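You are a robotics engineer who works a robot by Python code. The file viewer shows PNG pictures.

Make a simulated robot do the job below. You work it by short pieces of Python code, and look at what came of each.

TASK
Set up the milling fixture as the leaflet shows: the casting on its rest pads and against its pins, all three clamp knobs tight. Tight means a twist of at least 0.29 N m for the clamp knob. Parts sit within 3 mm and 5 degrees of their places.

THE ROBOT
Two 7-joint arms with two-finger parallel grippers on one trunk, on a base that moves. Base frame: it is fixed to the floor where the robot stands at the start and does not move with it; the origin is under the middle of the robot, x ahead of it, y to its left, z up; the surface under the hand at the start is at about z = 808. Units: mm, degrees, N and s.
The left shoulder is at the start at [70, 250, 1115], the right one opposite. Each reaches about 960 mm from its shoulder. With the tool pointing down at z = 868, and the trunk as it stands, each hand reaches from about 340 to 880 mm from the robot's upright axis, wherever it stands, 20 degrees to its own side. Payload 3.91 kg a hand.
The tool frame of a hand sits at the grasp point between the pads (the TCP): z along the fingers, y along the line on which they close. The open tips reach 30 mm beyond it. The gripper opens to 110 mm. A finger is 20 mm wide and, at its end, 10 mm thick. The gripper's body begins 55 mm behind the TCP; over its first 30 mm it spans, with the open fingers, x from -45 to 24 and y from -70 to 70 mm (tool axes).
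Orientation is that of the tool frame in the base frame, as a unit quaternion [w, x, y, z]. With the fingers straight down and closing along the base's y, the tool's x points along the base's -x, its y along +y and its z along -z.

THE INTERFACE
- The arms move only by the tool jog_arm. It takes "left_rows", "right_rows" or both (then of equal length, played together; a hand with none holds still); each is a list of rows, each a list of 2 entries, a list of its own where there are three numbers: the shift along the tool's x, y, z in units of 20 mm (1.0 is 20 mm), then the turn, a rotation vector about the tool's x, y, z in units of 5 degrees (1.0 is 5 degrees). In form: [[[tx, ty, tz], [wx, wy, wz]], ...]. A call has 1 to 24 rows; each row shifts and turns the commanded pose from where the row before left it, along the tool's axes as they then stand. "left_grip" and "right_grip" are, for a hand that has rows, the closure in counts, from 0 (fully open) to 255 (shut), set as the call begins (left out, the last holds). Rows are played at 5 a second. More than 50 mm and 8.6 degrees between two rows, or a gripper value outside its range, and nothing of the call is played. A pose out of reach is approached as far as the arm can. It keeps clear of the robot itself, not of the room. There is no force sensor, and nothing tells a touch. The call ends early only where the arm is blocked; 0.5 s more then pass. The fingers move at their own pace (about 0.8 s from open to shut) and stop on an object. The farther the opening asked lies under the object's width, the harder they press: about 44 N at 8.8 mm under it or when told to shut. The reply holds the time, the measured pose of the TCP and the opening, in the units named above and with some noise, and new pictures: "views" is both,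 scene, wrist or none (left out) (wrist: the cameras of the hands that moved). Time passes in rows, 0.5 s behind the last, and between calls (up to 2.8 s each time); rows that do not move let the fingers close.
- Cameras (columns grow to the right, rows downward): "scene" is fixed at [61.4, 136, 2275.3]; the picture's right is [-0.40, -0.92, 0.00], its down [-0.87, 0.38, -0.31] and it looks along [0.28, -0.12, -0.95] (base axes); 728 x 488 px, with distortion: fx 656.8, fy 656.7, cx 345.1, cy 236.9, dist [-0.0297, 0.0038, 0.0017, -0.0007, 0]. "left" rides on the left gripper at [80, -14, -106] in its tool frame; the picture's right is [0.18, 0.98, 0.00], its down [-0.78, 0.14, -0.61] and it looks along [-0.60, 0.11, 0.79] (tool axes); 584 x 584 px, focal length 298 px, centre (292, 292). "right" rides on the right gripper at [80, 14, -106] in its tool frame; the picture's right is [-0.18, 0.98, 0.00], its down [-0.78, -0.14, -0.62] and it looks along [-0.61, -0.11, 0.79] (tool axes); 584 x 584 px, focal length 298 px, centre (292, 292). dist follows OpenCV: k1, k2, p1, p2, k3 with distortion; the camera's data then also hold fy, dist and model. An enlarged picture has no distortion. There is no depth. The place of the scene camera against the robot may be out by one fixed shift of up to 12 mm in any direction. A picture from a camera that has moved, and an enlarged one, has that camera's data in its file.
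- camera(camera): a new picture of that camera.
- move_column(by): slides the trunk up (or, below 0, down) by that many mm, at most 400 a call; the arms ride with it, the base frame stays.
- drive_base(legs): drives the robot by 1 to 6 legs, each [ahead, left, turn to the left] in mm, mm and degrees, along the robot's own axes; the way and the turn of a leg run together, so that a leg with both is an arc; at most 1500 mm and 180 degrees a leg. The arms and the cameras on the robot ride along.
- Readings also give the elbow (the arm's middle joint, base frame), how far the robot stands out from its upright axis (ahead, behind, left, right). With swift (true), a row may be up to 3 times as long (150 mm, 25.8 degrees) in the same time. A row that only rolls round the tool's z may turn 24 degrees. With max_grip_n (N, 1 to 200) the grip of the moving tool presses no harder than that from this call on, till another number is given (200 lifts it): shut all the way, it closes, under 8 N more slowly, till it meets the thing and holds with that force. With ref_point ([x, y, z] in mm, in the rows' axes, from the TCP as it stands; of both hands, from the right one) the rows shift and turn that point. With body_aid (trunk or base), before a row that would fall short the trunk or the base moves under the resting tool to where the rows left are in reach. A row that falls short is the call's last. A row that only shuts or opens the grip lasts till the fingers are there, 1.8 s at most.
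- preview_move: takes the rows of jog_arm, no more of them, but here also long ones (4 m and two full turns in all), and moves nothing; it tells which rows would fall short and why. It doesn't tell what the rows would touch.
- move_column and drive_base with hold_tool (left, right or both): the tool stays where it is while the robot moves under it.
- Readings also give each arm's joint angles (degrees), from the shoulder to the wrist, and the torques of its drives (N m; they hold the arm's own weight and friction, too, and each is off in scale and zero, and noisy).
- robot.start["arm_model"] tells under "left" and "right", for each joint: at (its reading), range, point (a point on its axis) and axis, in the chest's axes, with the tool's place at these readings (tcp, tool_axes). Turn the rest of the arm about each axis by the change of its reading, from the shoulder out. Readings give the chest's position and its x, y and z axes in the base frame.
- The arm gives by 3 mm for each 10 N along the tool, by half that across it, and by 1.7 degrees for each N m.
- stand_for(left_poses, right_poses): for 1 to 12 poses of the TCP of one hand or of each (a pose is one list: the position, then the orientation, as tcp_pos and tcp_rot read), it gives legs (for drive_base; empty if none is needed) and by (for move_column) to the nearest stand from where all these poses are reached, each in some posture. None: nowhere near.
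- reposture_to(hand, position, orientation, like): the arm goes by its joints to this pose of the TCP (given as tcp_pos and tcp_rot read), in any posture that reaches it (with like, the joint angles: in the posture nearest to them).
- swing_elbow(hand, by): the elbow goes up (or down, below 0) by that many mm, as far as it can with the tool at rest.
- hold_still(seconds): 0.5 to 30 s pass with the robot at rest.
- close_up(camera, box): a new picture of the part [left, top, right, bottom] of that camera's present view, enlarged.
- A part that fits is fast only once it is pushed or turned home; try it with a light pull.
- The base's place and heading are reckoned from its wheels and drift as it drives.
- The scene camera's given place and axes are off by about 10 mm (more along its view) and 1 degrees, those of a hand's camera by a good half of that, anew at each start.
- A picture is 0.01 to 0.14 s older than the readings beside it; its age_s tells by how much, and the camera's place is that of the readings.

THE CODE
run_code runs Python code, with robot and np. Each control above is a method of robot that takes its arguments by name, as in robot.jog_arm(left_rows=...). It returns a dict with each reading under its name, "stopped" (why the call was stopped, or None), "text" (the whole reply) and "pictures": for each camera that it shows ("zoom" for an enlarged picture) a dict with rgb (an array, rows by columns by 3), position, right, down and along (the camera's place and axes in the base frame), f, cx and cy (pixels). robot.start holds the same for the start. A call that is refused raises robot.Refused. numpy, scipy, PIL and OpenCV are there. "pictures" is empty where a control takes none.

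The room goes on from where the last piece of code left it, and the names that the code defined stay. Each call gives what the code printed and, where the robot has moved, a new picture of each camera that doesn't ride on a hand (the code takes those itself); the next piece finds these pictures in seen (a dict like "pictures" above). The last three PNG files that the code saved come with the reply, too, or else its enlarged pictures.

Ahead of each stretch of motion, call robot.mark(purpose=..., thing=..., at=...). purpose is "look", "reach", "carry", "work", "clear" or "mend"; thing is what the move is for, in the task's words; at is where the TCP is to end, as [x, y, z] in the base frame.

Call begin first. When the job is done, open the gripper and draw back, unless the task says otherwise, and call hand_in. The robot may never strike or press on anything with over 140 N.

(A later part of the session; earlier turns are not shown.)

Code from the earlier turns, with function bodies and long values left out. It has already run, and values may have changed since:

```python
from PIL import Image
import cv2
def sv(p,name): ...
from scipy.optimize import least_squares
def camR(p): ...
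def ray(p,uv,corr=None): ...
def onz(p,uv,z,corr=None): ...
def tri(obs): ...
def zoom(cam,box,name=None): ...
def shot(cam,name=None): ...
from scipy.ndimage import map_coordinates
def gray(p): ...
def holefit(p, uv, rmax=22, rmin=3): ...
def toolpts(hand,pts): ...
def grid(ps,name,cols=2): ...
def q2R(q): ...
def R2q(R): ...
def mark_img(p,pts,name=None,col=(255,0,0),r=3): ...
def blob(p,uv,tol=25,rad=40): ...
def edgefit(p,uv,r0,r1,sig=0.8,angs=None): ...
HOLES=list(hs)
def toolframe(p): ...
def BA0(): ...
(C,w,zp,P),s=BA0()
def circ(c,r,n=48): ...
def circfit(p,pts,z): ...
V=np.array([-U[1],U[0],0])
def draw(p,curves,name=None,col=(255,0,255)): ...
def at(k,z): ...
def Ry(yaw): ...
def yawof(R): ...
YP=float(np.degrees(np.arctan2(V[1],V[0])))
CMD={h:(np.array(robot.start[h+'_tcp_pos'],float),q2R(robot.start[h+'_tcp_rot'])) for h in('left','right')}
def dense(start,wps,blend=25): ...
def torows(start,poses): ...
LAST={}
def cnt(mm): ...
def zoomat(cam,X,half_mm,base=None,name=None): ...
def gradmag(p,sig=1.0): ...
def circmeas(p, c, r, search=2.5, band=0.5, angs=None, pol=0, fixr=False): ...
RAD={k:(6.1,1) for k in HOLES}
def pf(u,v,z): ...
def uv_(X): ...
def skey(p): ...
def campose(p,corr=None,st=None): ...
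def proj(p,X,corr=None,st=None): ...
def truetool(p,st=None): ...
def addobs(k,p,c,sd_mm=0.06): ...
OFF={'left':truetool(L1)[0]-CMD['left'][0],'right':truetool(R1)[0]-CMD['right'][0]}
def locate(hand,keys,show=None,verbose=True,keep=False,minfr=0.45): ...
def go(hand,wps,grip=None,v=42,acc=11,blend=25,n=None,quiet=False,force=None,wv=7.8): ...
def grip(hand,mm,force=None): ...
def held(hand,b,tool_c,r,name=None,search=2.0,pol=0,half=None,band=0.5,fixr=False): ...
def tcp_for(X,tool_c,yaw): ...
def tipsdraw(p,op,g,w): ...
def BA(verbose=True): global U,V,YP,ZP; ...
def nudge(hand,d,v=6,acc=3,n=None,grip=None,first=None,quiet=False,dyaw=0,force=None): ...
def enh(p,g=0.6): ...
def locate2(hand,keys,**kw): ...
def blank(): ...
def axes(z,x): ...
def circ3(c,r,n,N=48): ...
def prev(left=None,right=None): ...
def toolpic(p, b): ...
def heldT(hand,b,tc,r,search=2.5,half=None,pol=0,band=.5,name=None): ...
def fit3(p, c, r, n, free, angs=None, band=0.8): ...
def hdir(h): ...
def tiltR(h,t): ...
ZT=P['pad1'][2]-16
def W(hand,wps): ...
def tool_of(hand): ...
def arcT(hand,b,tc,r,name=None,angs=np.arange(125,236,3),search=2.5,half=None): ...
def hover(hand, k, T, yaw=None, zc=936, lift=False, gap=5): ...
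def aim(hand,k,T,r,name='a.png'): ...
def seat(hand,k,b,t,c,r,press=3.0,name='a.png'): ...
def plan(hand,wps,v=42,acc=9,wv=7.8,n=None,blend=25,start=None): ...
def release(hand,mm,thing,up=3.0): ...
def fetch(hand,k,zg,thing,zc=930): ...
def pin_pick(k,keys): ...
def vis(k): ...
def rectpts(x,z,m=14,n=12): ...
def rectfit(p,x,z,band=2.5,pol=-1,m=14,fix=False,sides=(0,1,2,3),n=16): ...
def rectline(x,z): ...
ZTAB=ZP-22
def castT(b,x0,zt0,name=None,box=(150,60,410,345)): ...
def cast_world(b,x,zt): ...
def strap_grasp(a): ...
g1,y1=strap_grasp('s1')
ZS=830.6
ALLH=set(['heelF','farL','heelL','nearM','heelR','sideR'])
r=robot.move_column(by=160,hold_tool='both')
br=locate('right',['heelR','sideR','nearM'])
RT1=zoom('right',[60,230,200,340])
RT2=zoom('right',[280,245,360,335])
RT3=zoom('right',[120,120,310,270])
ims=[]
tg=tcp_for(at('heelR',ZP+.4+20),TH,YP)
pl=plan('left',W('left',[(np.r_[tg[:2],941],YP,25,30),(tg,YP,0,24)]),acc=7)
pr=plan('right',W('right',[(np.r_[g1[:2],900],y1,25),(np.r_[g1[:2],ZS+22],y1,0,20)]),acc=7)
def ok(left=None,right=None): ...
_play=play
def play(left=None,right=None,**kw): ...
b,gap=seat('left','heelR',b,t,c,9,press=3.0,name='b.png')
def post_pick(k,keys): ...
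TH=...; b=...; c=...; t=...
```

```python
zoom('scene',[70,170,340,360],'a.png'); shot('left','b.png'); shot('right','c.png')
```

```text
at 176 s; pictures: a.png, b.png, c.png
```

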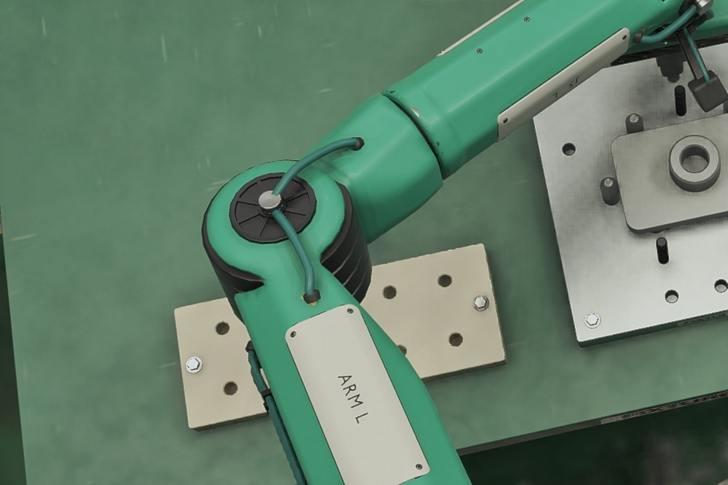

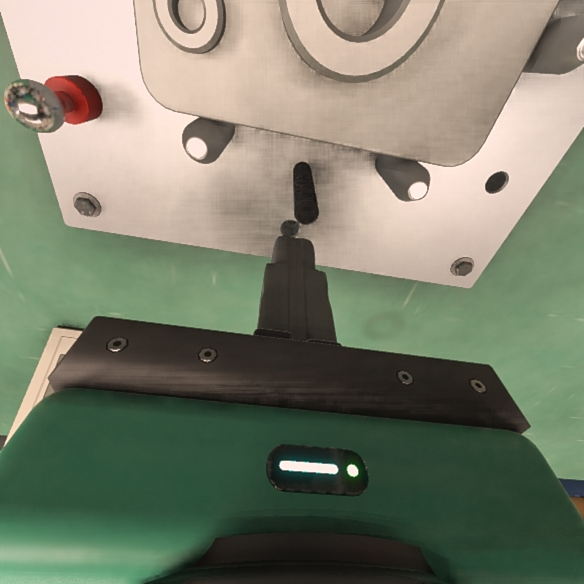

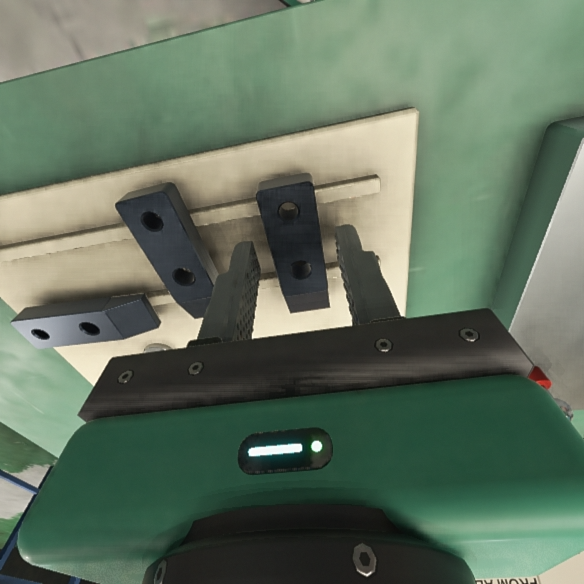

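```python
robot.mark(purpose='mend',thing='fallen heel post',at=[float(x) for x in np.round(pf(-385,40,945))])
p=CMD['left'][0]+OFF['left']
go('left',[(np.r_[p[:2],945],None,30),(pf(-385,40,945),YP)],grip=34,acc=11)
b=locate('left',['th1','th2','th3','bLr','bLl']); shot('left','a.png'); zoom('scene',[110,255,270,350],'b.png')
```

```text
t=179.5 left n=15 cmd [501.16 352.49 944.8 ] -12.2 read [502.1 353.9 944.7] open 34.3 J [77.0, 65.9, -96.4, 112.6, -102.5, 75.1, -143.5] T [16.59, 4.25, 10.01, 0.68, 0.01, 0.03, 0.1]
  loc left ['th1', 'th2', 'th3', 'bLr', 'bLl'] rms 0.2 st [-0.14  0.03 -1.47 -0.33 -0.02 -0.07] 
   true [501.25 352.87 945.1 ] yaw -12.24 tilt [ 0.14 -0.21] true-cmd [0.09 0.38 0.3 ]
at 180 s; pictures: scene, a.png, b.png
```

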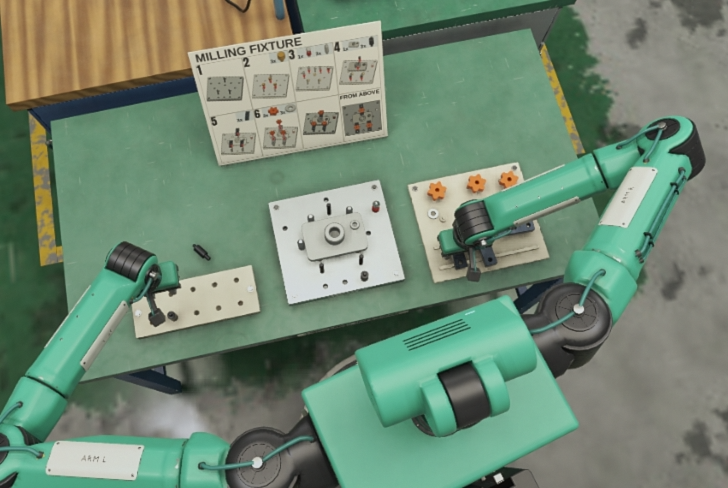

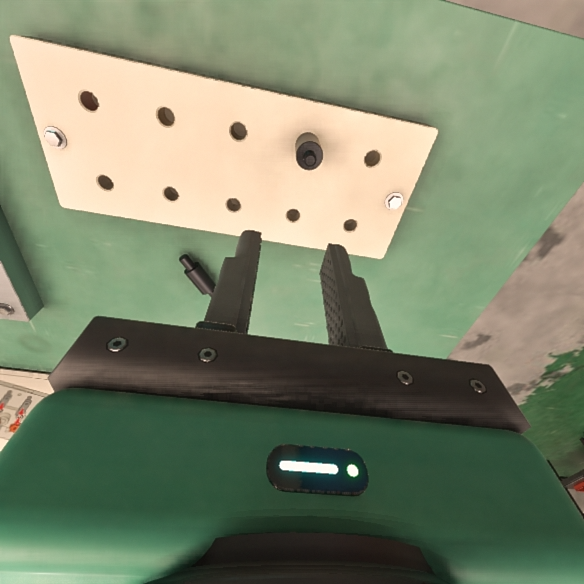

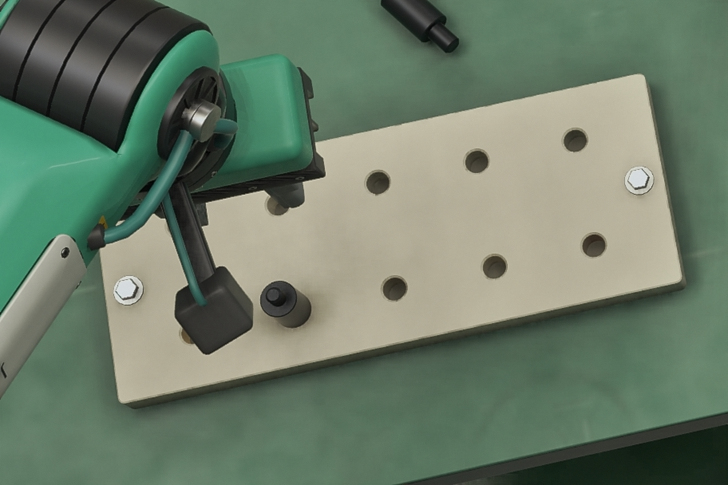

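```python
zs=zoom('scene',[180,235,226,268],'a.png'); zl=zoom('left',[165,240,235,310],'b.png')
```

```text
at 180 s; pictures: a.png, b.png
```

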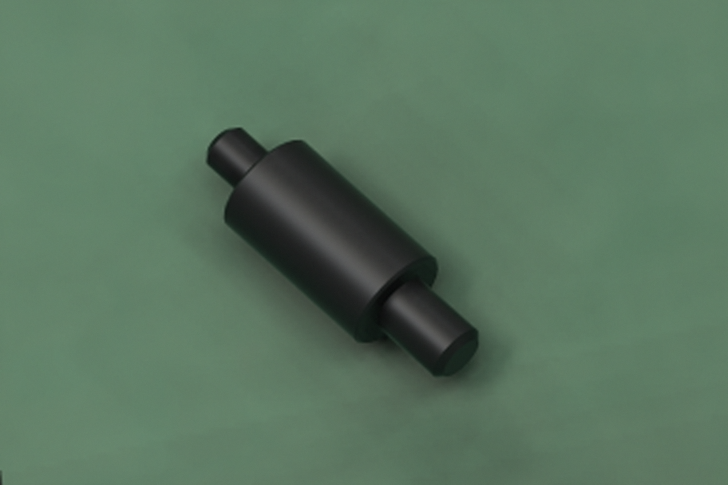

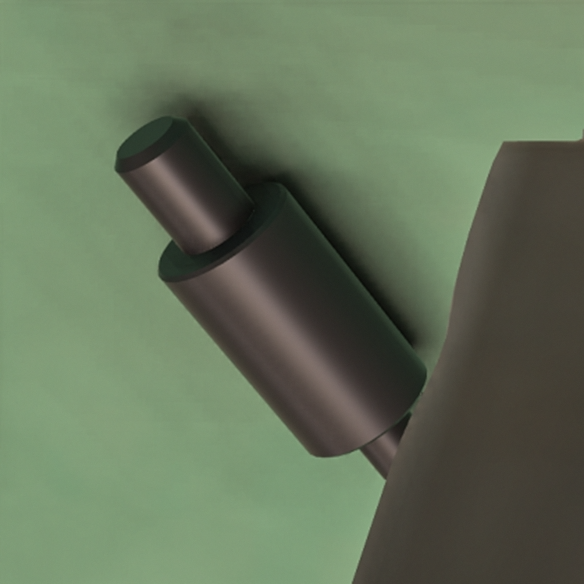

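```python
E1,e=tri([(zs,(460,356)),(zl,(146,139))]); print(E1,e); S1,e=tri([(zs,(399,298)),(zl,(223,231))]); print(S1,e)
ZA=ZTAB+9
pts=[onz(zs,u,ZA) for u in((460,356),(399,298),(262,180),(223,144))]; print(np.array(pts))
c,r_,sd,fr=circmeas(zoomat('left',P['hs3'],16,b),at('hs3',ZT+28.6),9,search=2); print(c-P['hs3'],r_,fr); P['hs3'][:2]=c[:2]
OFF['left']=np.array([0.6,0.3,0.4])
robot.mark(purpose='reach',thing='heel post',at=[float(x) for x in np.round(at('hs3',ZT+36))])
go('left',[(at('hs3',905),YP,20),(at('hs3',ZT+35),YP,0,24)])
b=locate('left',['th1','th2','th3']); tt,t2,z=heldT('left',b,[0,0,b['o'][2]-ZT-28.6],9,search=3,half=24,name='c.png')
if np.abs(tt[:2]).max()<3:
    grip('left',0); b=locate('left',['th1','th2','th3']); TH,z=arcT('left',b,[tt[0],0,b['o'][2]-ZT-.4],9,search=1.5); TH[1]=0
    robot.mark(purpose='carry',thing='heel post',at=[float(x) for x in np.round(at('heelF',ZP+36))])
    nudge('left',[0,0,84],v=11,acc=4); print(LAST['left_opening'])
```

```text
[565.15 244.98 808.93] [0.15, 0.15]
[578.56 250.4  807.93] [0.01, 0.01]
[[564.06 244.78 812.5 ]
 [576.95 250.06 812.5 ]
 [604.18 262.71 812.5 ]
 [612.35 266.19 812.5 ]]
[-0.34 -0.05 -0.51] 8.954789067778941 1.0
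t=181.0 left n=6 cmd [467.42 364.79 855.05] -12.2 read [468.9 366.6 855.4] open 34.3 J [70.9, 66.4, -103.2, 111.2, -110.1, 64.6, -141.8] T [15.96, 5.83, 8.76, 2.14, 0.03, -0.01, 0.08]
  loc left ['th1', 'th2', 'th3'] rms 0.04 st [ 2.32  0.1  -0.38  0.01 -0.01  0.02] 
   true [467.62 365.59 855.59] yaw -12.29 tilt [-0.02 -0.06] true-cmd [0.2  0.8  0.55]
  in tool [-1.03 -0.39  6.55] r 8.96 fr 0.82 by size [-1.4  -0.32  7.08]
t=181.6 left n=1 cmd [467.42 364.79 855.05] -12.2 read [469.  366.9 855.6] open 16.9 J [70.9, 66.4, -103.1, 111.2, -109.9, 64.6, -142.0] T [15.86, 6.61, 9.67, 1.1, -0.02, 0.11, 0.1]
  loc left ['th1', 'th2', 'th3'] rms 0.04 st [ 2.3   0.15 -0.37  0.01 -0.01  0.02] 
   true [467.73 365.99 855.85] yaw -12.31 tilt [-0.05 -0.13] true-cmd [0.31 1.2  0.81]
  arc in tool [-0.49 -0.09 35.01] fr 0.62
t=184.1 left n=11 cmd [467.42 364.79 939.05] -12.2 read [468.1 365.  939.5] open 16.9 J [77.1, 70.4, -98.2, 117.4, -103.8, 73.9, -142.9] T [15.73, 4.52, 9.92, 1.33, 0.16, 0.14, 0.05]
16.9
at 184 s; pictures: scene, c.png
```

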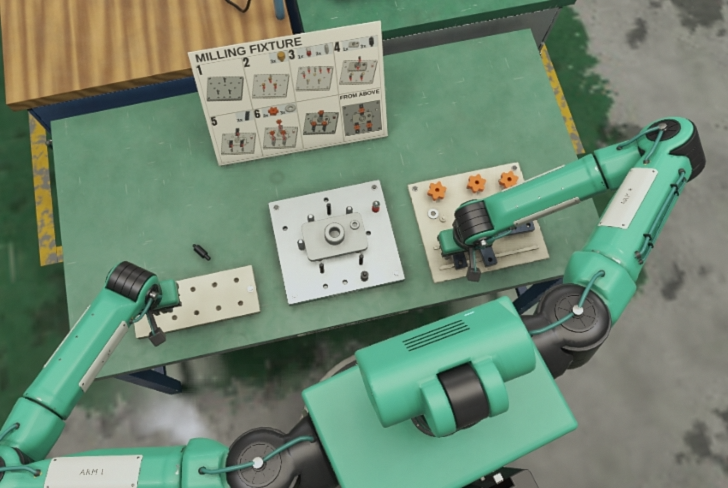

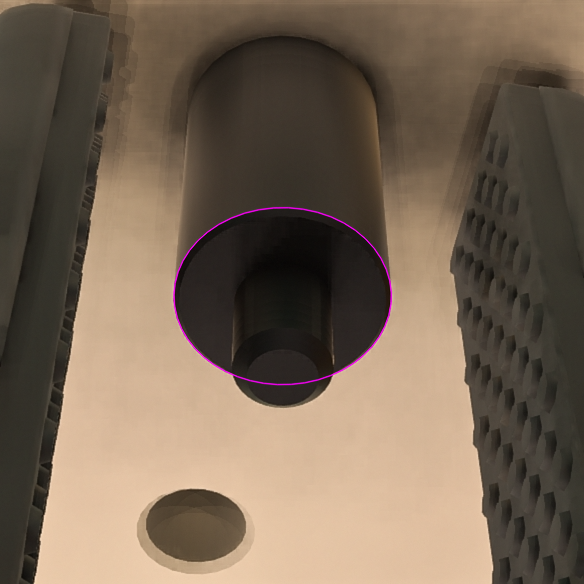

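```python
def aim(hand,k,T,r,name='a.png'):
    b=locate(hand,vis(k)+[k],minfr=.4); t,z=arcT(hand,b,T,r,search=1.5); c=b['o']+b['Rt']@t; print('  off hole',c-P[k])
    draw(z,[circ(c,r),circ(c-[0,0,13],5),circ(P[k],6.2)],name); return b,t,c
OFF['left']=np.array([0.8,0.8,0.7]); hover('left','heelF',TH,zc=941)
if LAST['left_opening']>15: b,t,c=aim('left','heelF',TH,9)
```

```text
t=189.5 left n=21 cmd [578.91 -58.73 879.2 ] -12.2 read [580.  -57.4 879. ] open 16.9 J [72.9, 7.5, -97.0, 77.8, -105.3, 77.6, -119.2] T [25.81, 0.07, 10.3, 1.3, 0.03, 0.02, 0.02]
  loc left ['farL'] rms 0.0 st [ 0.1   0.58  0.42  0.    0.   -0.  ] 
   true [579.46 -57.31 880.97] yaw -12.23 tilt [0.11 0.05] true-cmd [0.55 1.42 1.77]
  arc in tool [-0.5  -0.05 35.01] fr 0.81
  off hole [-0.18  0.59 20.47]
at 190 s; pictures: scene, a.png
```

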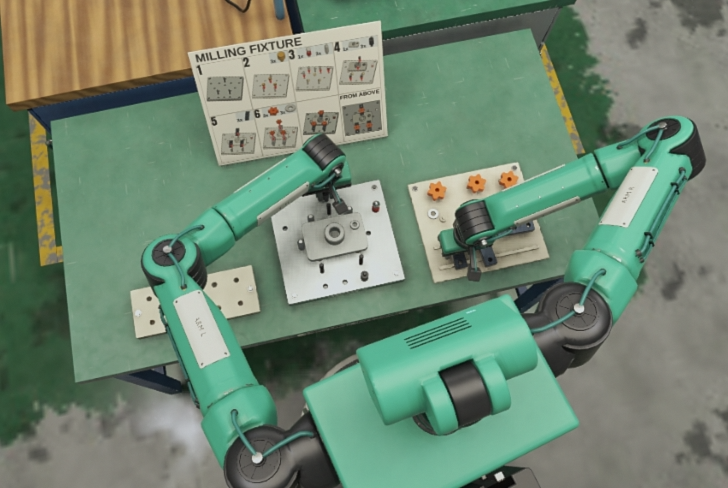

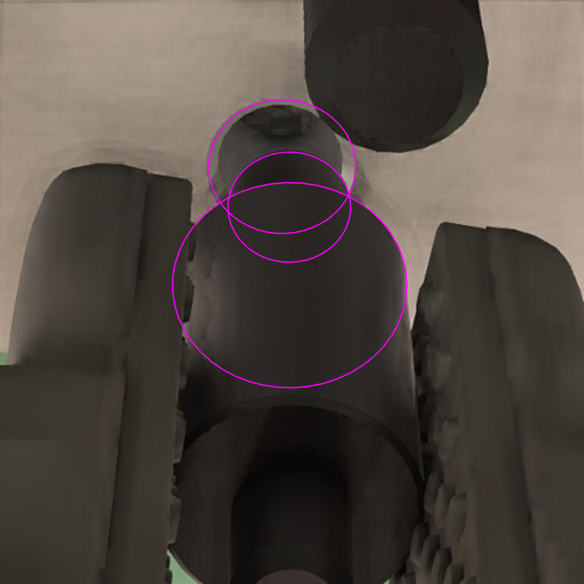

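```python
b,gap=seat('left','heelF',b,t,c,9,press=3.0,name='b.png')
ZTAB=800.5; ZA=ZTAB+9
pts=np.array([onz(zs,u,ZA) for u in((460,356),(399,298),(262,180),(223,144))]); print(pts)
S=pts[0]-pts[3]; S/=np.linalg.norm(S); N2=np.cross([0,0,1],S)
e1=fit3(zs,pts[0],4,S,[S,N2]); s1=fit3(zs,pts[1],9,S,[S,N2]); t1=fit3(zs,pts[2],9,S,[S,N2],angs=np.arange(-90,91,5)); print(e1,s1,t1)
S=e1-t1; S/=np.linalg.norm(S); hS=float(np.degrees(np.arctan2(S[1],S[0]))); print(hS,np.linalg.norm(e1-t1))
draw(zs,[circ3(e1,4,S),circ3(e1-S*14.4,9,S),circ3(e1-S*42.6,9,S),circ3(e1-S*53,3,S)],'a.png')
SHP=e1-S*14
RP=tiltR(hS+180,-45); print(RP[:,2],RP[:,0],S)
tipc=SHP-S*9+[0,0,0.5]; GP=tipc-RP[:,2]*30; print(GP)
RQ=tiltR(YP,45); sT=RP.T@S; shT=RP.T@(SHP-GP); print(sT,shT,RQ@sT)
GQ=P['heelL']-RQ@shT; print(GQ)
p=CMD['left'][0]
prev([(np.r_[p[:2],940],YP),(GP+[0,0,80],RP),(GP,RP),(GP+[0,0,90],RP),(GQ+[0,0,70],RQ),(GQ,RQ),(GQ+[0,0,80],RQ),(pf(-300,60,980),YP)])
```

```text
t=190.9 left n=6 cmd [579.08 -59.32 856.13] -12.2 read [579.6 -57.9 861.3] open 16.9 J [71.5, 6.7, -97.8, 75.8, -106.2, 76.1, -119.8] T [22.17, -3.06, 8.11, 0.63, 0.08, -0.49, -0.01]
  loc left ['farL'] rms 0.0 st [ 0.49 -0.03  0.17  0.   -0.   -0.  ] 
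   true [579.32 -58.49 861.9 ] yaw -12.11 tilt [0.1  0.07] true-cmd [0.24 0.83 5.77]
  arc in tool [-0.47  0.01 35.01] fr 0.54
  seated at [-0.34 -0.5   1.  ]
[[565.1  245.   809.5 ]
 [578.02 250.29 809.5 ]
 [605.3  262.97 809.5 ]
 [613.48 266.45 809.5 ]]
[564.7  244.93 809.5 ] [577.91 250.79 809.5 ] [604.48 262.6  809.5 ]
-156.04924086777194 43.53405597699882
[-0.65 -0.29 -0.71] [-0.65 -0.29  0.71] [-0.91 -0.41  0.  ]
[605.1  262.88 831.21]
[ 0.71 -0.    0.71] [ 6.01 -0.   36.72] [-0. -0. -1.]
[369.36  33.62 855.71]
every row is in reach
at 191 s; pictures: scene, b.png, a.png
```

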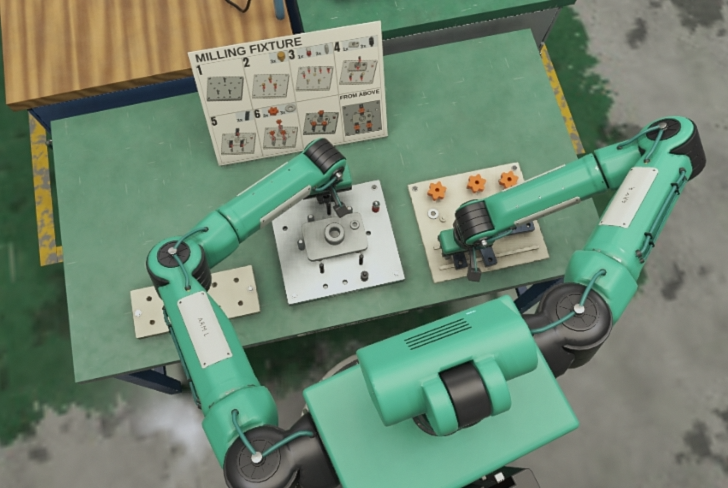

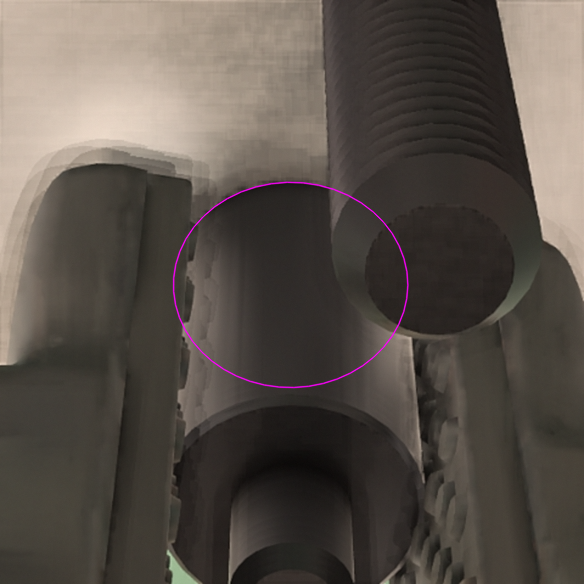

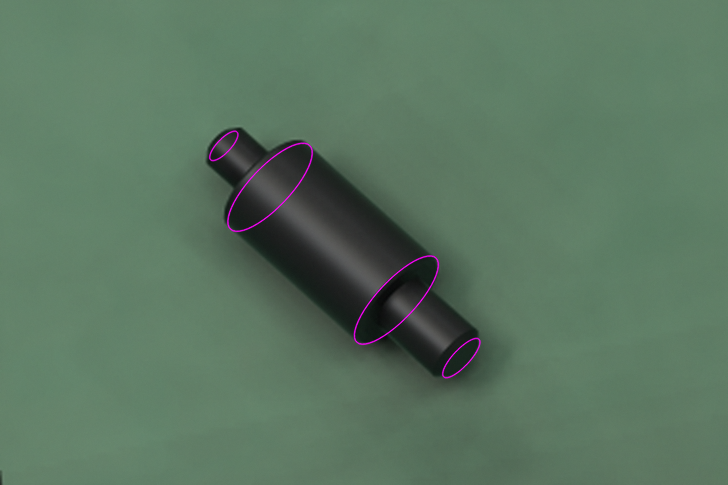

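```python
ALLH.discard('heelF'); release('left',34,'heel post',up=3.5)
robot.mark(purpose='mend',thing='fallen heel post',at=[float(x) for x in np.round(GP)])
OFF['left']=np.array([0.5,0.6,0.7]); p=CMD['left'][0]+OFF['left']
go('left',[(np.r_[p[:2],935],None,25),(np.r_[GP[:2],915],RP,35),(GP+[0,0,4],RP,0,22)],acc=10)
b=tool_of('left'); print(b['o']-GP); zl=zoom('left',[215,170,365,320])
for zz in (ZA-2,ZA,ZA+2):
    e2=fit3(zl,np.r_[e1[:2],zz],4,S,[S,N2],angs=np.arange(-90,91,5)); print(zz,e2-e1,b['Rt'].T@(e2-b['o']))
draw(zl,[circ3(e1,4,S),circ3(e1-S*14.4,9,S),circ3(e1-S*42.8,9,S)],'a.png'); shot('left','b.png')
```

```text
t=191.6 left n=1 cmd [579.08 -59.32 859.63] -12.2 read [579.4 -59.8 861. ] open 33.5 J [71.6, 6.7, -97.8, 75.9, -106.2, 76.2, -119.7] T [27.42, -1.08, 9.74, 1.81, 0.02, -0.01, 0.01]
t=195.5 left n=17 cmd [604.6  262.28 834.51] 24.0 read [606.  263.9 835.3] open 33.5 J [63.9, 27.7, -86.7, 46.4, -71.1, 101.2, -139.0] T [26.59, 3.31, 7.7, 0.58, 0.48, 0.56, 0.01]
[1.03 0.29 4.99]
807.5 [-0.25 -0.66 -2.  ] [12.29 -0.4  52.61]
809.5 [ 0.65 -0.48  0.  ] [13.06 -0.6  50.55]
811.5 [ 1.46 -0.34  2.  ] [13.9  -0.8  48.57]
at 195 s; pictures: scene, a.png, b.png
```

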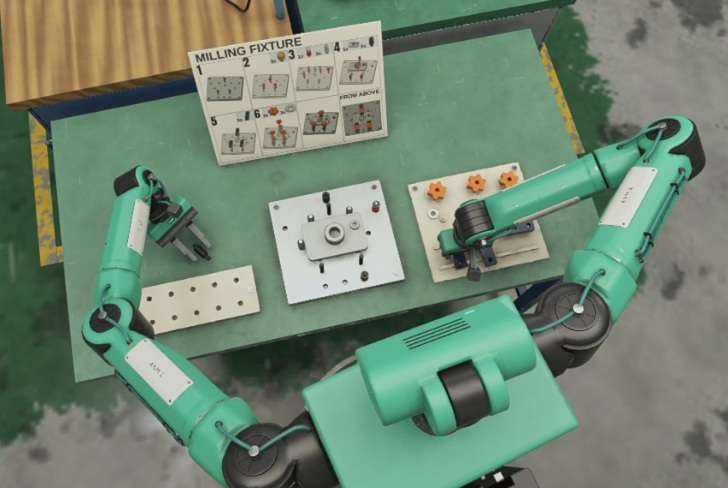

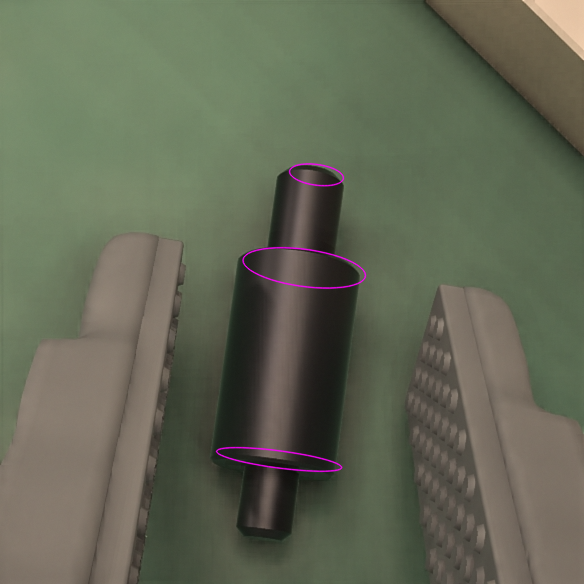

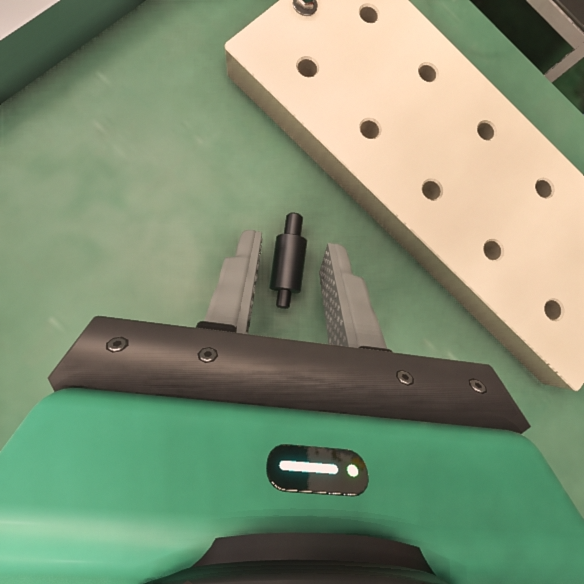

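```python
b=locate('left',['th1','th2','th3','bLr'])
def posthulls(p,sh,S,L=29.3):
    segs=[[(14,4),(13,5),(0,5)],[(0,8.5),(-.5,9),(-L+.5,9),(-L,8.5)],[(-L,4),(-L-9,4),(-L-10,3)]]
    return [cv2.convexHull(np.concatenate([proj(p,circ3(sh+S*s,r,S,60)) for s,r in sg]).astype(np.float32)) for sg in segs]
def darkcontour(p,seed):
    im=cv2.GaussianBlur(np.asarray(p['rgb']).astype(np.float32),(0,0),.7); gr=(im[...,1]-(im[...,0]+im[...,2])/2); m=((im[...,1]<58)|(gr<6)).astype(np.uint8)
    m=cv2.morphologyEx(m,cv2.MORPH_CLOSE,np.ones((3,3),np.uint8)); n,lab=cv2.connectedComponents(m); m=(lab==lab[seed[1],seed[0]]).astype(np.uint8)
    return max(cv2.findContours(m,cv2.RETR_EXTERNAL,cv2.CHAIN_APPROX_NONE)[0],key=len)[:,0].astype(float)+.5
def edgepts(p,hulls,band=8):
    im=gradmag(p); out=[]
    for i,h in enumerate(hulls):
        h=h[:,0]; 
        for a,b_ in zip(h,np.roll(h,-1,0)):
            l=np.linalg.norm(b_-a)
            if l<1e-3: continue
            nr=np.array([(b_-a)[1],-(b_-a)[0]])/l
            for t_ in (np.arange(0,l,5)/l if l>5 else [0.5]):
                q=a+(b_-a)*t_
                if any(cv2.pointPolygonTest(o,(float(q[0]),float(q[1])),True)>-4 for j,o in enumerate(hulls) if j!=i): continue
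                rs=np.arange(-band,band+.1,.25); X=q+rs[:,None]*nr-.5
                v=np.stack([map_coordinates(im[...,j],[X[:,1],X[:,0]],order=1,mode='nearest') for j in range(3)],1); g=np.linalg.norm(np.gradient(v,axis=0),axis=1); k=g.argmax()
                if 0<k<len(rs)-1: out.append(X[k]+.5)
    return np.array(out)
def postfit(p,sh,S,freeS=False,bands=(10,5,3),prior=None):
    A=axes(S,[0,0,1.] if abs(S[2])<.9 else [1,0,0]); x=np.zeros(5)
    def model(x):
        s=S+A[:,:2]@np.radians(x[3:5]); s/=np.linalg.norm(s); return sh+x[:3],s
    for bd in bands:
        E=edgepts(p,posthulls(p,*model(x)),bd)
        def f(x):
            H=posthulls(p,*model(x)); d=np.array([max(cv2.pointPolygonTest(h,(float(q[0]),float(q[1])),True) for h in H) for q in E]); return np.r_[d,x[:3]*(prior or .3),x[3:]*(1 if freeS else 20)]
        s_=least_squares(f,x,loss='cauchy',f_scale=.7,diff_step=None,x_scale=1,jac=lambda x:np.stack([(f(x+e)-f(x-e))/.06 for e in np.eye(5)*.03],1)); x=s_.x
    print('  post fit',x,'inliers',int((np.abs(s_.fun[:-5])<1).sum()),len(E)); return model(x)
def postdraw(p,sh,S,name):
    im=np.ascontiguousarray(np.asarray(p['rgb']).astype(np.uint8)).copy()
    for h in posthulls(p,sh,S): cv2.polylines(im,[np.round((h-.5)*16).astype(np.int32)],True,(255,0,255),1,cv2.LINE_AA,4)
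    Image.fromarray(im).save(name)
sh2,S2_=postfit(zl,SHP,S,freeS=True); print(sh2-SHP,S2_,b['Rt'].T@(sh2-b['o'])); postdraw(zl,sh2,S2_,'a.png')
```

```text
loc left ['th1', 'th2'] rms 0.03 st [-1.19  0.97 -0.86 -0.02 -0.   -0.02] 
   true [604.94 264.15 835.34] yaw 23.86 tilt [-36.89 -16.34] true-cmd [0.34 1.87 0.83]
  post fit [-1.79  0.16 -4.01  1.18  0.02] inliers 206 231
[-1.79  0.16 -4.01] [-0.91 -0.41  0.02] [ 1.8  -0.39 43.84]
at 195 s; pictures: a.png
```

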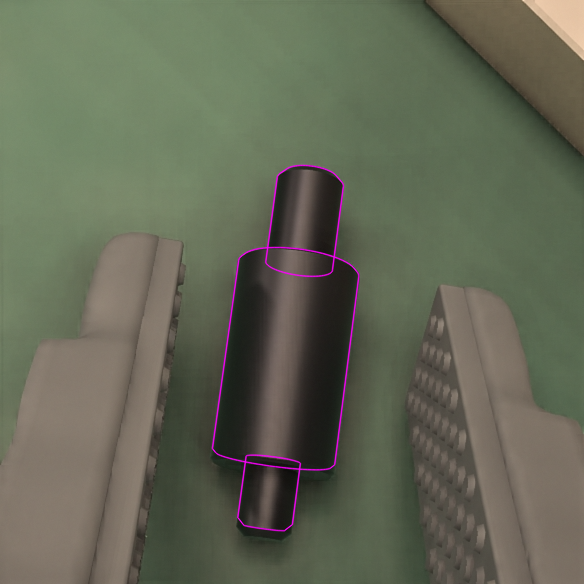

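```python
zc1=zoom('left',[205,25,275,95],'a.png')
cor=onz(zc1,(167,165),ZT)
print(uv_(cor))
mark_img(zc1,proj(zc1,np.array([np.r_[cor[:2],z] for z in(ZT,805,803,801,799,797)])),'a.png',r=2)
```

```text
[-201.21   85.69  820.45]
at 195 s; pictures: a.png
```

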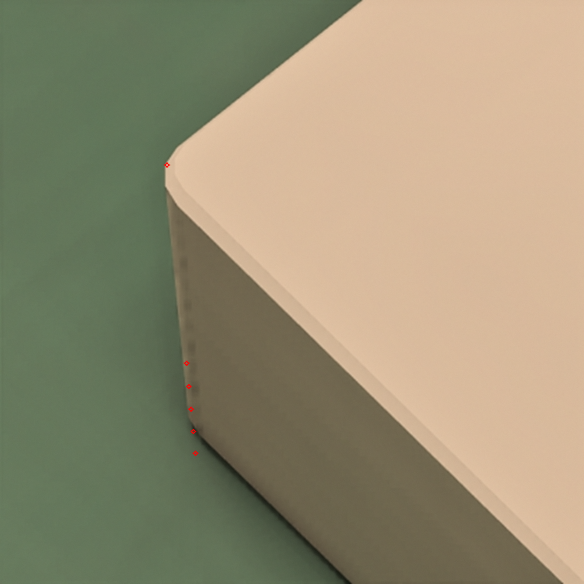

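```python
OFF['left']=b['o']-CMD['left'][0]
go('left',[(GP+[0,0,-0.3],RP)],n=2)
grip('left',0)
b=locate('left',['th1','th2','th3','bLr']); zl=zoom('left',[215,170,365,320])
e2=fit3(zl,e1,4,S,[S,N2],angs=np.arange(-90,91,5)); eT=b['Rt'].T@(e2-b['o']); sT=b['Rt'].T@S; print(e2-e1,eT,sT)
nudge('left',[0,0,85],v=11,acc=4)
b=tool_of('left'); zl2=zoom('left',[215,170,365,320])
E=b['o']+b['Rt']@eT; S_=b['Rt']@sT
grid([draw(zl,[circ3(e2,4,S),circ3(e2-S*14.4,9,S)]),draw(zl2,[circ3(E,4,S_),circ3(E-S_*14.4,9,S_)])],'a.png')
```

```text
t=196.2 left n=2 cmd [604.76 261.01 830.09] 24.0 read [605.5 261.9 831.2] open 33.5 J [63.7, 27.2, -86.8, 45.7, -71.3, 101.0, -139.3] T [27.49, 3.11, 7.27, 0.33, 0.54, 0.55, 0.1]
t=196.8 left n=1 cmd [604.76 261.01 830.09] 24.0 read [605.8 262.  830.9] open 16.6 J [63.7, 27.1, -86.8, 45.5, -71.3, 101.1, -139.3] T [27.62, 4.23, 6.97, 0.79, 0.61, 0.58, 0.15]
  loc left ['th1', 'th2'] rms 0.01 st [-0.81  0.06  0.1  -0.01  0.   -0.01] 
   true [605.3  262.94 830.91] yaw 23.89 tilt [-36.9  -16.31] true-cmd [0.54 1.93 0.82]
[0.09 0.04 0.  ] [16.4  -0.04 46.4 ] [ 0.71 -0.    0.7 ]
t=199.9 left n=11 cmd [604.76 261.01 915.09] 24.0 read [604.7 262.9 916.1] open 16.6 J [69.3, 33.3, -85.9, 57.8, -67.3, 104.6, -131.0] T [27.91, 3.66, 9.34, 0.59, 0.66, 0.66, 0.08]
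at 200 s; pictures: scene, a.png
```

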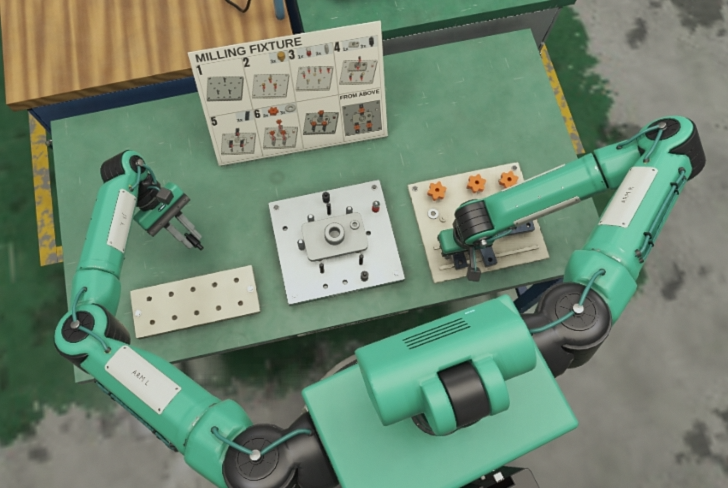

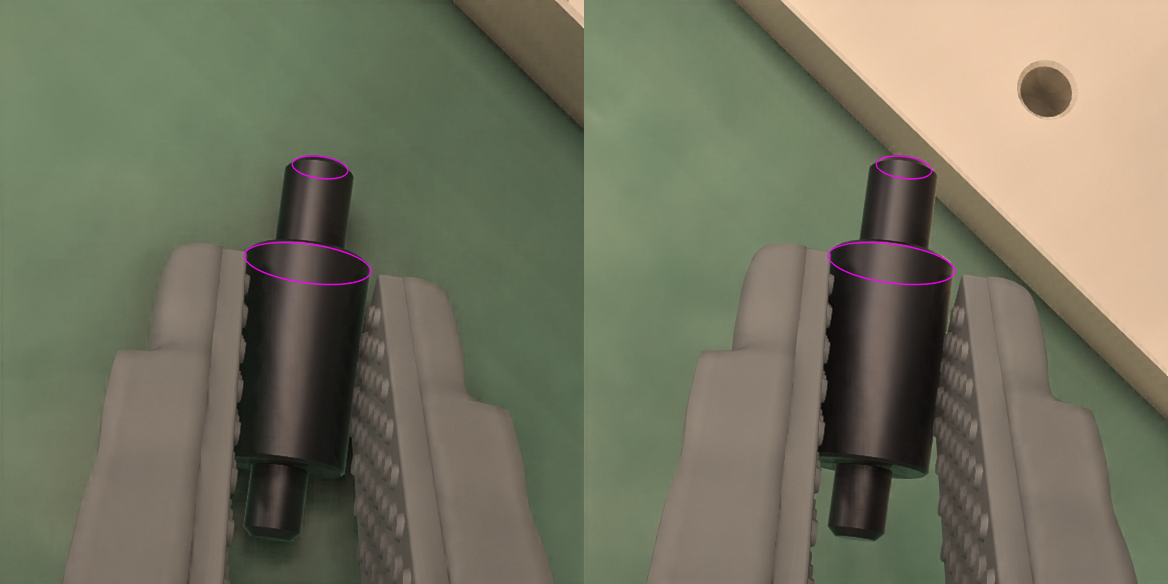

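```python
al=float(np.degrees(np.arctan2(sT[0],sT[2]))); RQ=tiltR(YP,al); print(al,RQ@sT)
tg=P['heelL']+[0,0,7]-RQ@eT
robot.mark(purpose='carry',thing='heel post',at=[float(x) for x in np.round(tg-[0,0,21])])
OFF['left']=np.array([0.4,0.8,0.5])
go('left',[(np.r_[tg[:2],945],RQ,30,32),(tg,RQ,0,20)],acc=8)
for k in HOLES: RAD[k]=(6.2,0)
b=locate('left',['heelL','nearM'],'b.png',minfr=.4); zl=zoom('left',[215,140,365,290])
E=b['o']+b['Rt']@eT; S_=b['Rt']@sT; print(E-P['heelL'],S_*57.3)
draw(zl,[circ3(E,4,S_),circ3(E-S_*14.4,9,S_),circ(P['heelL'],6.2)],'a.png'); zs=zoom('scene',[295,255,355,305],'c.png')
```

```text
45.244897239333525 [-0. -0. -1.]
t=205.0 left n=23 cmd [369.26  32.79 876.31] -12.2 read [369.4  33.9 876.4] open 16.6 J [88.0, -0.8, -144.2, 130.4, -163.6, 89.4, -34.7] T [18.89, 0.96, 5.99, 3.63, -0.56, 0.74, -0.06]
  loc left ['heelL', 'nearM'] rms 0.01 st [ 0.05 -0.12  0.82  0.02 -0.   -0.01] 
   true [368.91  34.12 877.19] yaw -12.19 tilt [39.72 -8.51] true-cmd [-0.35  1.33  0.88]
[-0.81  0.63  7.35] [ -0.09   0.05 -57.3 ]
at 205 s; pictures: scene, b.png, a.png, c.png
```

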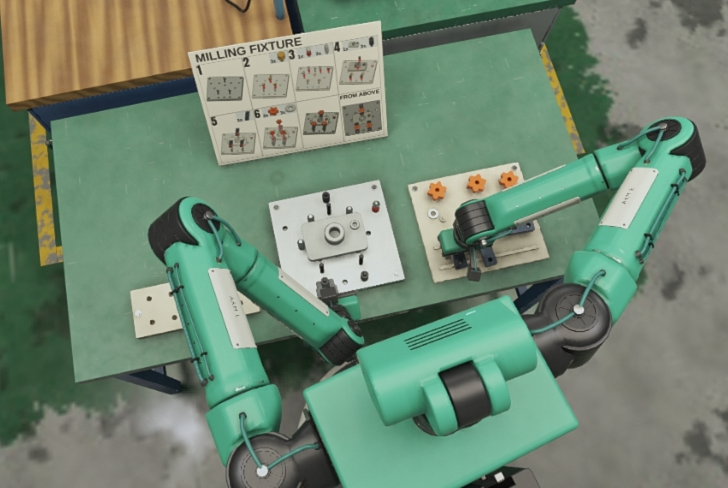

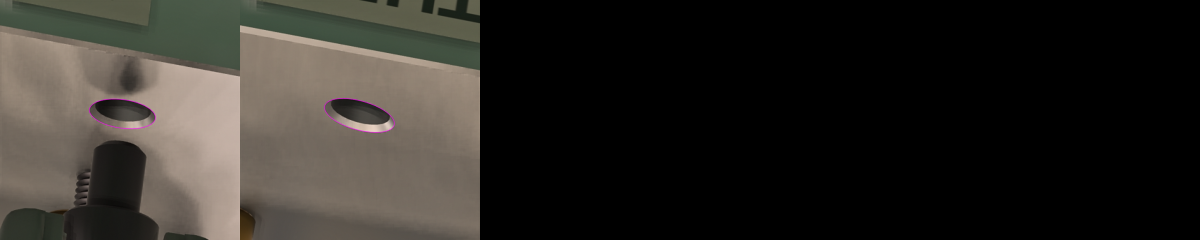

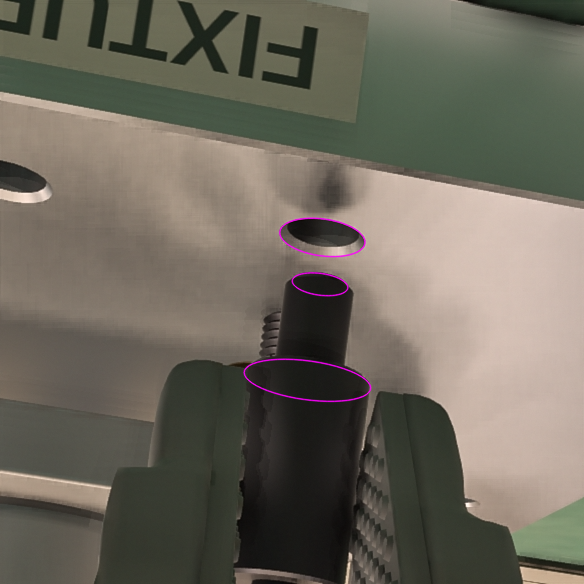

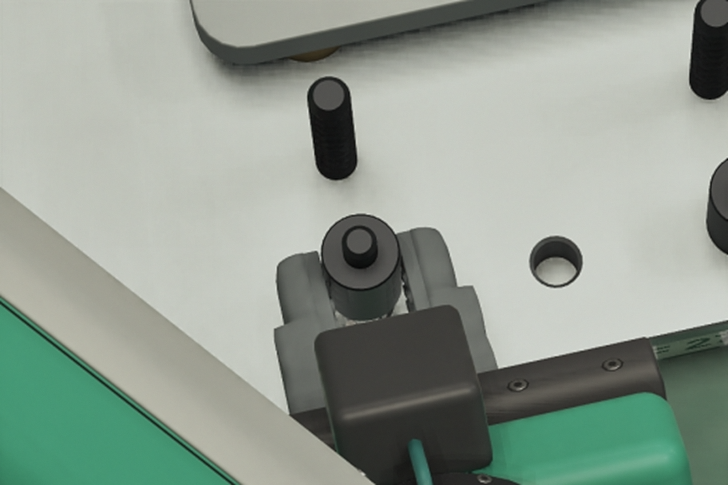

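```python
c,r_,sd,fr=circmeas(zs,E+[0,0,14+29.1],9,search=2.5); print(c-P['heelL'],r_,fr)
c2,r_,sd,fr=circmeas(zs,P['nearM'],6.2,search=2,pol=1); print(c2-P['nearM'],r_,fr)
e=-((c-P['heelL'])-(c2-P['nearM']))*.5-(E-P['heelL'])*.5; print(e)
robot.mark(purpose='carry',thing='heel post',at=[370,34,856])
nudge('left',[e[0],e[1],-7.35-14-1.5],first=[e[0],e[1],-3],v=4,acc=3)
b=locate('left',['nearM'],minfr=.4); zl=zoom('left',[215,140,365,290]); E=b['o']+b['Rt']@eT; print(E-P['heelL']); draw(zl,[circ(P['heelL'],9)],'a.png')
```

```text
[-0.2   0.62 50.45] 8.950102593616906 0.5138888888888888
[0.11 0.14 0.  ] 6.204642225791035 1.0
[  0.56  -0.55 -28.9 ]
t=206.7 left n=7 cmd [369.82  32.24 853.46] -12.2 read [369.9  32.2 856.5] open 16.6 J [86.3, -3.2, -146.9, 127.1, -164.2, 88.2, -32.4] T [19.65, 0.54, 6.64, 1.92, -0.46, 0.15, -0.01]
  loc left ['nearM'] rms 0.0 st [ 0.29  0.35  0.45 -0.   -0.    0.  ] 
   true [369.85  32.65 856.06] yaw -11.92 tilt [39.81 -8.19] true-cmd [0.02 0.41 2.59]
[  0.21  -0.59 -13.78]
at 207 s; pictures: scene, a.png
```

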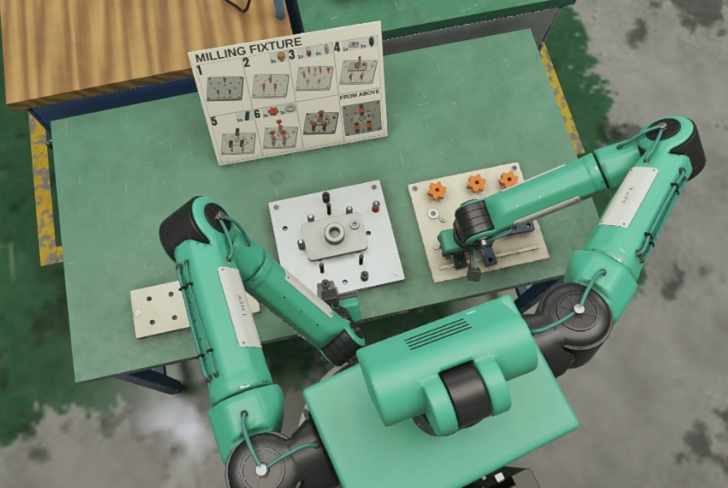

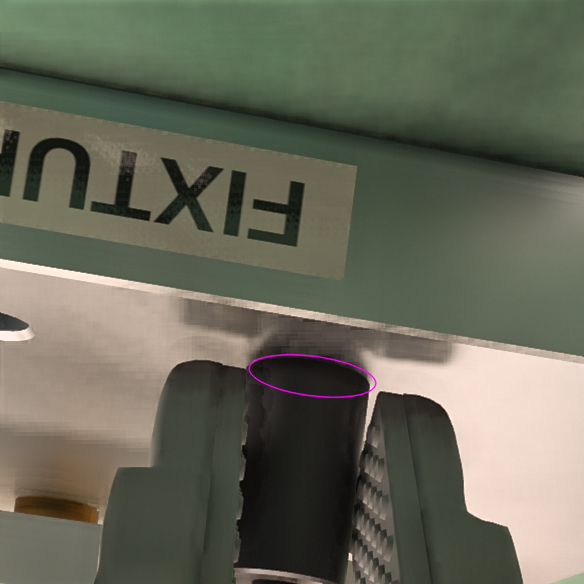

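```python
for k in HOLES: RAD[k]=(6.2,1)
for a in('s1','s2','s3'):
    P[a+'a'][2]=ZS; P[a+'b'][2]=ZS; RAD[a+'a']=(6.5,0); RAD[a+'b']=(5.5,0)
br=locate('right',['s1a','s1b','s2a','s2b','s3a','s3b'])
ALLH.discard('heelL'); release('left',36,'heel post',up=1.5)
robot.mark(purpose='clear',thing='heel post (right hand: to the first strap)',at=[float(x) for x in np.round(pf(-290,50,1000))])
p=CMD['left'][0]+OFF['left']
pl=plan('left',W('left',[(p+[0,0,60]-V*8,None,25,20),(pf(-290,50,1000),YP)]),acc=10)
OFF['right']=br['o']-CMD['right'][0]
pr=plan('right',W('right',[(np.r_[g1[:2],ZS+19],y1)]),n=2)
play(left=pl,right=pr)
zs=zoom('scene',[262,178,412,308],'a.png')
for k in('heelL','heelR','heelF'):
    z=zoomat('scene',P[k]+[0,0,29],16); c,r_,sd,fr=circmeas(z,P[k]+[0,0,29.1],9,search=2); print(k,c-P[k],r_,fr)
for k in('sideL','pinL','pinR'):
    z=zoomat('scene',P[k]+[0,0,29],16); c,r_,sd,fr=circmeas(z,P[k]+[0,0,44],3.4,search=2,pol=-1); print(k,uv_(c)-uv_(P[k]),r_,fr)
x,nn=rectfit(zoom('scene',[290,205,380,272]),[*pf(0,102,0)[:2],YP-90,139.4,89.4],ZP+29.5,band=2,pol=0); print(uv_(np.r_[x[:2],0]),x[2:],nn)
```

```text
loc right ['s1a', 's1b', 's2a', 's2b', 's3a', 's3b'] rms 0.13 st [ 0.28  0.8  -0.06 -0.02  0.04 -0.05] 
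   true [ 335.34 -279.3   853.48] yaw -12.6 tilt [ 0.13 -0.05] true-cmd [-0.72 -0.26  0.88]
t=207.6 left n=1 cmd [369.82  32.24 854.96] -12.2 read [370.9  32.1 855.9] open 35.5 J [86.4, -3.2, -146.8, 127.0, -164.0, 88.0, -32.5] T [19.82, 0.38, 5.48, 2.79, -0.2, 0.55, 0.09]
t=210.7 left n=14 cmd [490.92 257.13 999.5 ] -12.2 read [490.2 260.  998.7] open 35.5 J [105.3, 52.9, -123.3, 119.2, -92.5, 66.6, -128.1] T [19.81, -2.76, 9.6, -1.28, 0.02, 0.18, 0.03]
t=210.7 right n=14 cmd [ 336.79 -278.78  848.72] -12.5 read [ 336.4 -279.3  850.3] open 43.3 J [77.4, 61.7, -124.0, 131.3, -128.2, 62.5, -86.2] T [16.6, 2.78, 7.46, 2.39, -0.08, 0.08, -0.04]
heelL [ 0.2  -0.26 29.1 ] 8.986420716783895 0.5277777777777778
heelR [-0.08 -0.12 29.1 ] 8.992060883166191 0.5416666666666666
heelF [ 0.17 -0.36 29.1 ] 8.992708232471635 0.5833333333333334
sideL [-0.52  0.35 44.  ] 3.6917691318234875 0.5694444444444444
pinL [-0.08  0.63 44.  ] 3.7035132135411084 0.5972222222222222
pinR [ 0.07  0.81 44.  ] 3.7658127506944385 0.5138888888888888
[ -1.13 103.23   0.  ] [-102.09  138.71   89.7 ] [15, 14, 12, 16]
at 211 s; pictures: scene, a.png
```

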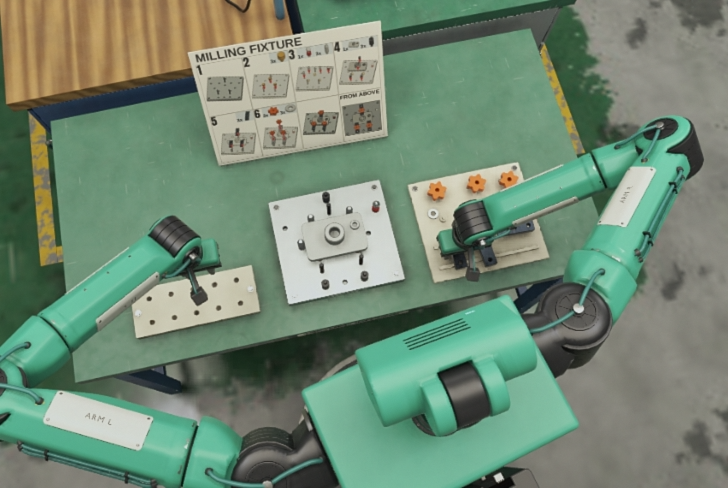

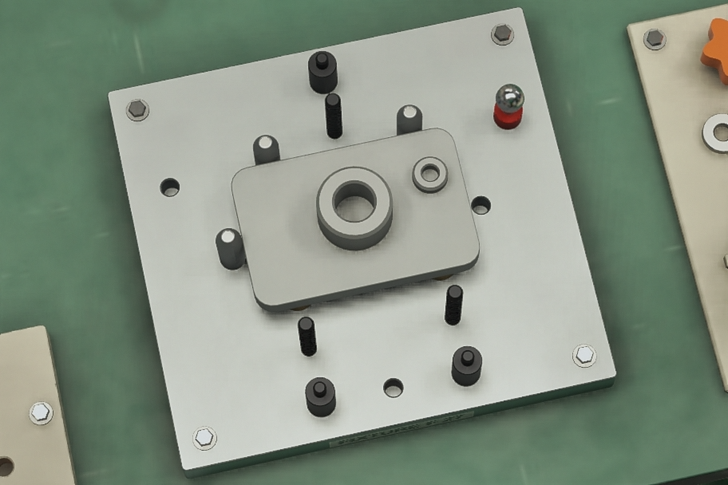

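```python
ZST=P['studL'][2]; print(ZST)
P['studL']=np.r_[(P['heelL']+P['padL'])[:2]/2,ZST]; P['studR']=np.r_[(P['heelR']+P['padR'])[:2]/2,ZST]; P['studF']=np.r_[(P['heelF']-V*34.97)[:2],ZST]
for k in('studL','studR','studF'):
    RAD[k]=(3.9,0); z=zoomat('scene',P[k],10); c,r_,sd,fr=circmeas(z,P[k],3.9,search=1.5,pol=-1); print(k,c-P[k],r_,fr)
for k,uv in(('bNL',(204,439)),('bNR',(585,356)),('bFL',(136,110)),('bFR',(503,34))):
    X=onz(zs,uv,ZP+1.2); z=zoomat('scene',X,10); c,r_,sd,fr=circmeas(z,X,7.15,search=1.5); P[k]=c; RAD[k]=(7.15,0); print(k,uv_(c),r_,fr)
X=onz(zs,(354,201),ZP+57); z=zoomat('scene',X,30); c,r_,sd,fr=circmeas(z,X,21,search=2.5,pol=-1); print(uv_(c),r_,fr)
robot.mark(purpose='reach',thing='clamp strap',at=[336,-279,850])
grip('right',0)
def strapT(b,zt,nose=-1,name=None):
    ta,_,za=heldT('right',b,[9*nose,0,zt],6.5,search=2.5,half=14); tb,_,zb=heldT('right',b,[-26*nose,0,zt],5.5,search=2.5,half=14)
    cam=b['Rt'].T@(campose(b)[0]-b['o']); k=35/np.linalg.norm(ta-tb); ta=cam+(ta-cam)*k; tb=cam+(tb-cam)*k; print('  strap holes',ta,tb)
    return ta,tb
br=locate('right',['s2a','s2b','s3a','s3b']); TA,TBh=strapT(br,br['o'][2]-ZS); shot('right','a.png')
```

```text
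883.6558069763516
studL [0.09 0.05 0.  ] 3.4619682987679075 0.9027777777777778
studR [0.02 0.19 0.  ] 3.454966823646357 0.9305555555555556
studF [0.15 0.03 0.  ] 3.423101328061691 0.9305555555555556
bNL [-117.88   -6.71  826.7 ] 6.992717786397196 0.375
bNR [117.83  -5.84 826.7 ] 6.9674644535700745 0.8888888888888888
bFL [-118.    208.98  826.7 ] 7.1040161786313885 0.3333333333333333
bFR [117.46 209.05 826.7 ] 6.995689763924033 0.3611111111111111
[ -1.02 103.24 882.5 ] 20.954722325659198 0.9722222222222222
t=211.5 right n=1 cmd [ 336.79 -278.78  848.72] -12.5 read [ 336.1 -279.7  850.6] open 27.6 J [77.4, 61.8, -124.0, 131.3, -128.1, 62.5, -86.3] T [16.45, 2.84, 7.85, 2.59, -0.18, -0.08, 0.0]
  loc right ['s2a', 's2b', 's3a', 's3b'] rms 0.15 st [ 0.29  0.27  1.06 -0.08  0.05  0.  ] 
   true [ 335.96 -278.16  850.49] yaw -12.56 tilt [0.02 0.04] true-cmd [-0.83  0.62  1.76]
  in tool [-9.26  0.05 19.89] r 6.561 fr 0.78 by size [-8.39  0.17 18.64]
  in tool [25.41 -0.41 19.89] r 5.364 fr 0.46 by size [23.9  -0.74 23.31]
  strap holes [-10.15  -0.06  21.16] [24.85 -0.53 21.16]
at 212 s; pictures: scene, a.png
```

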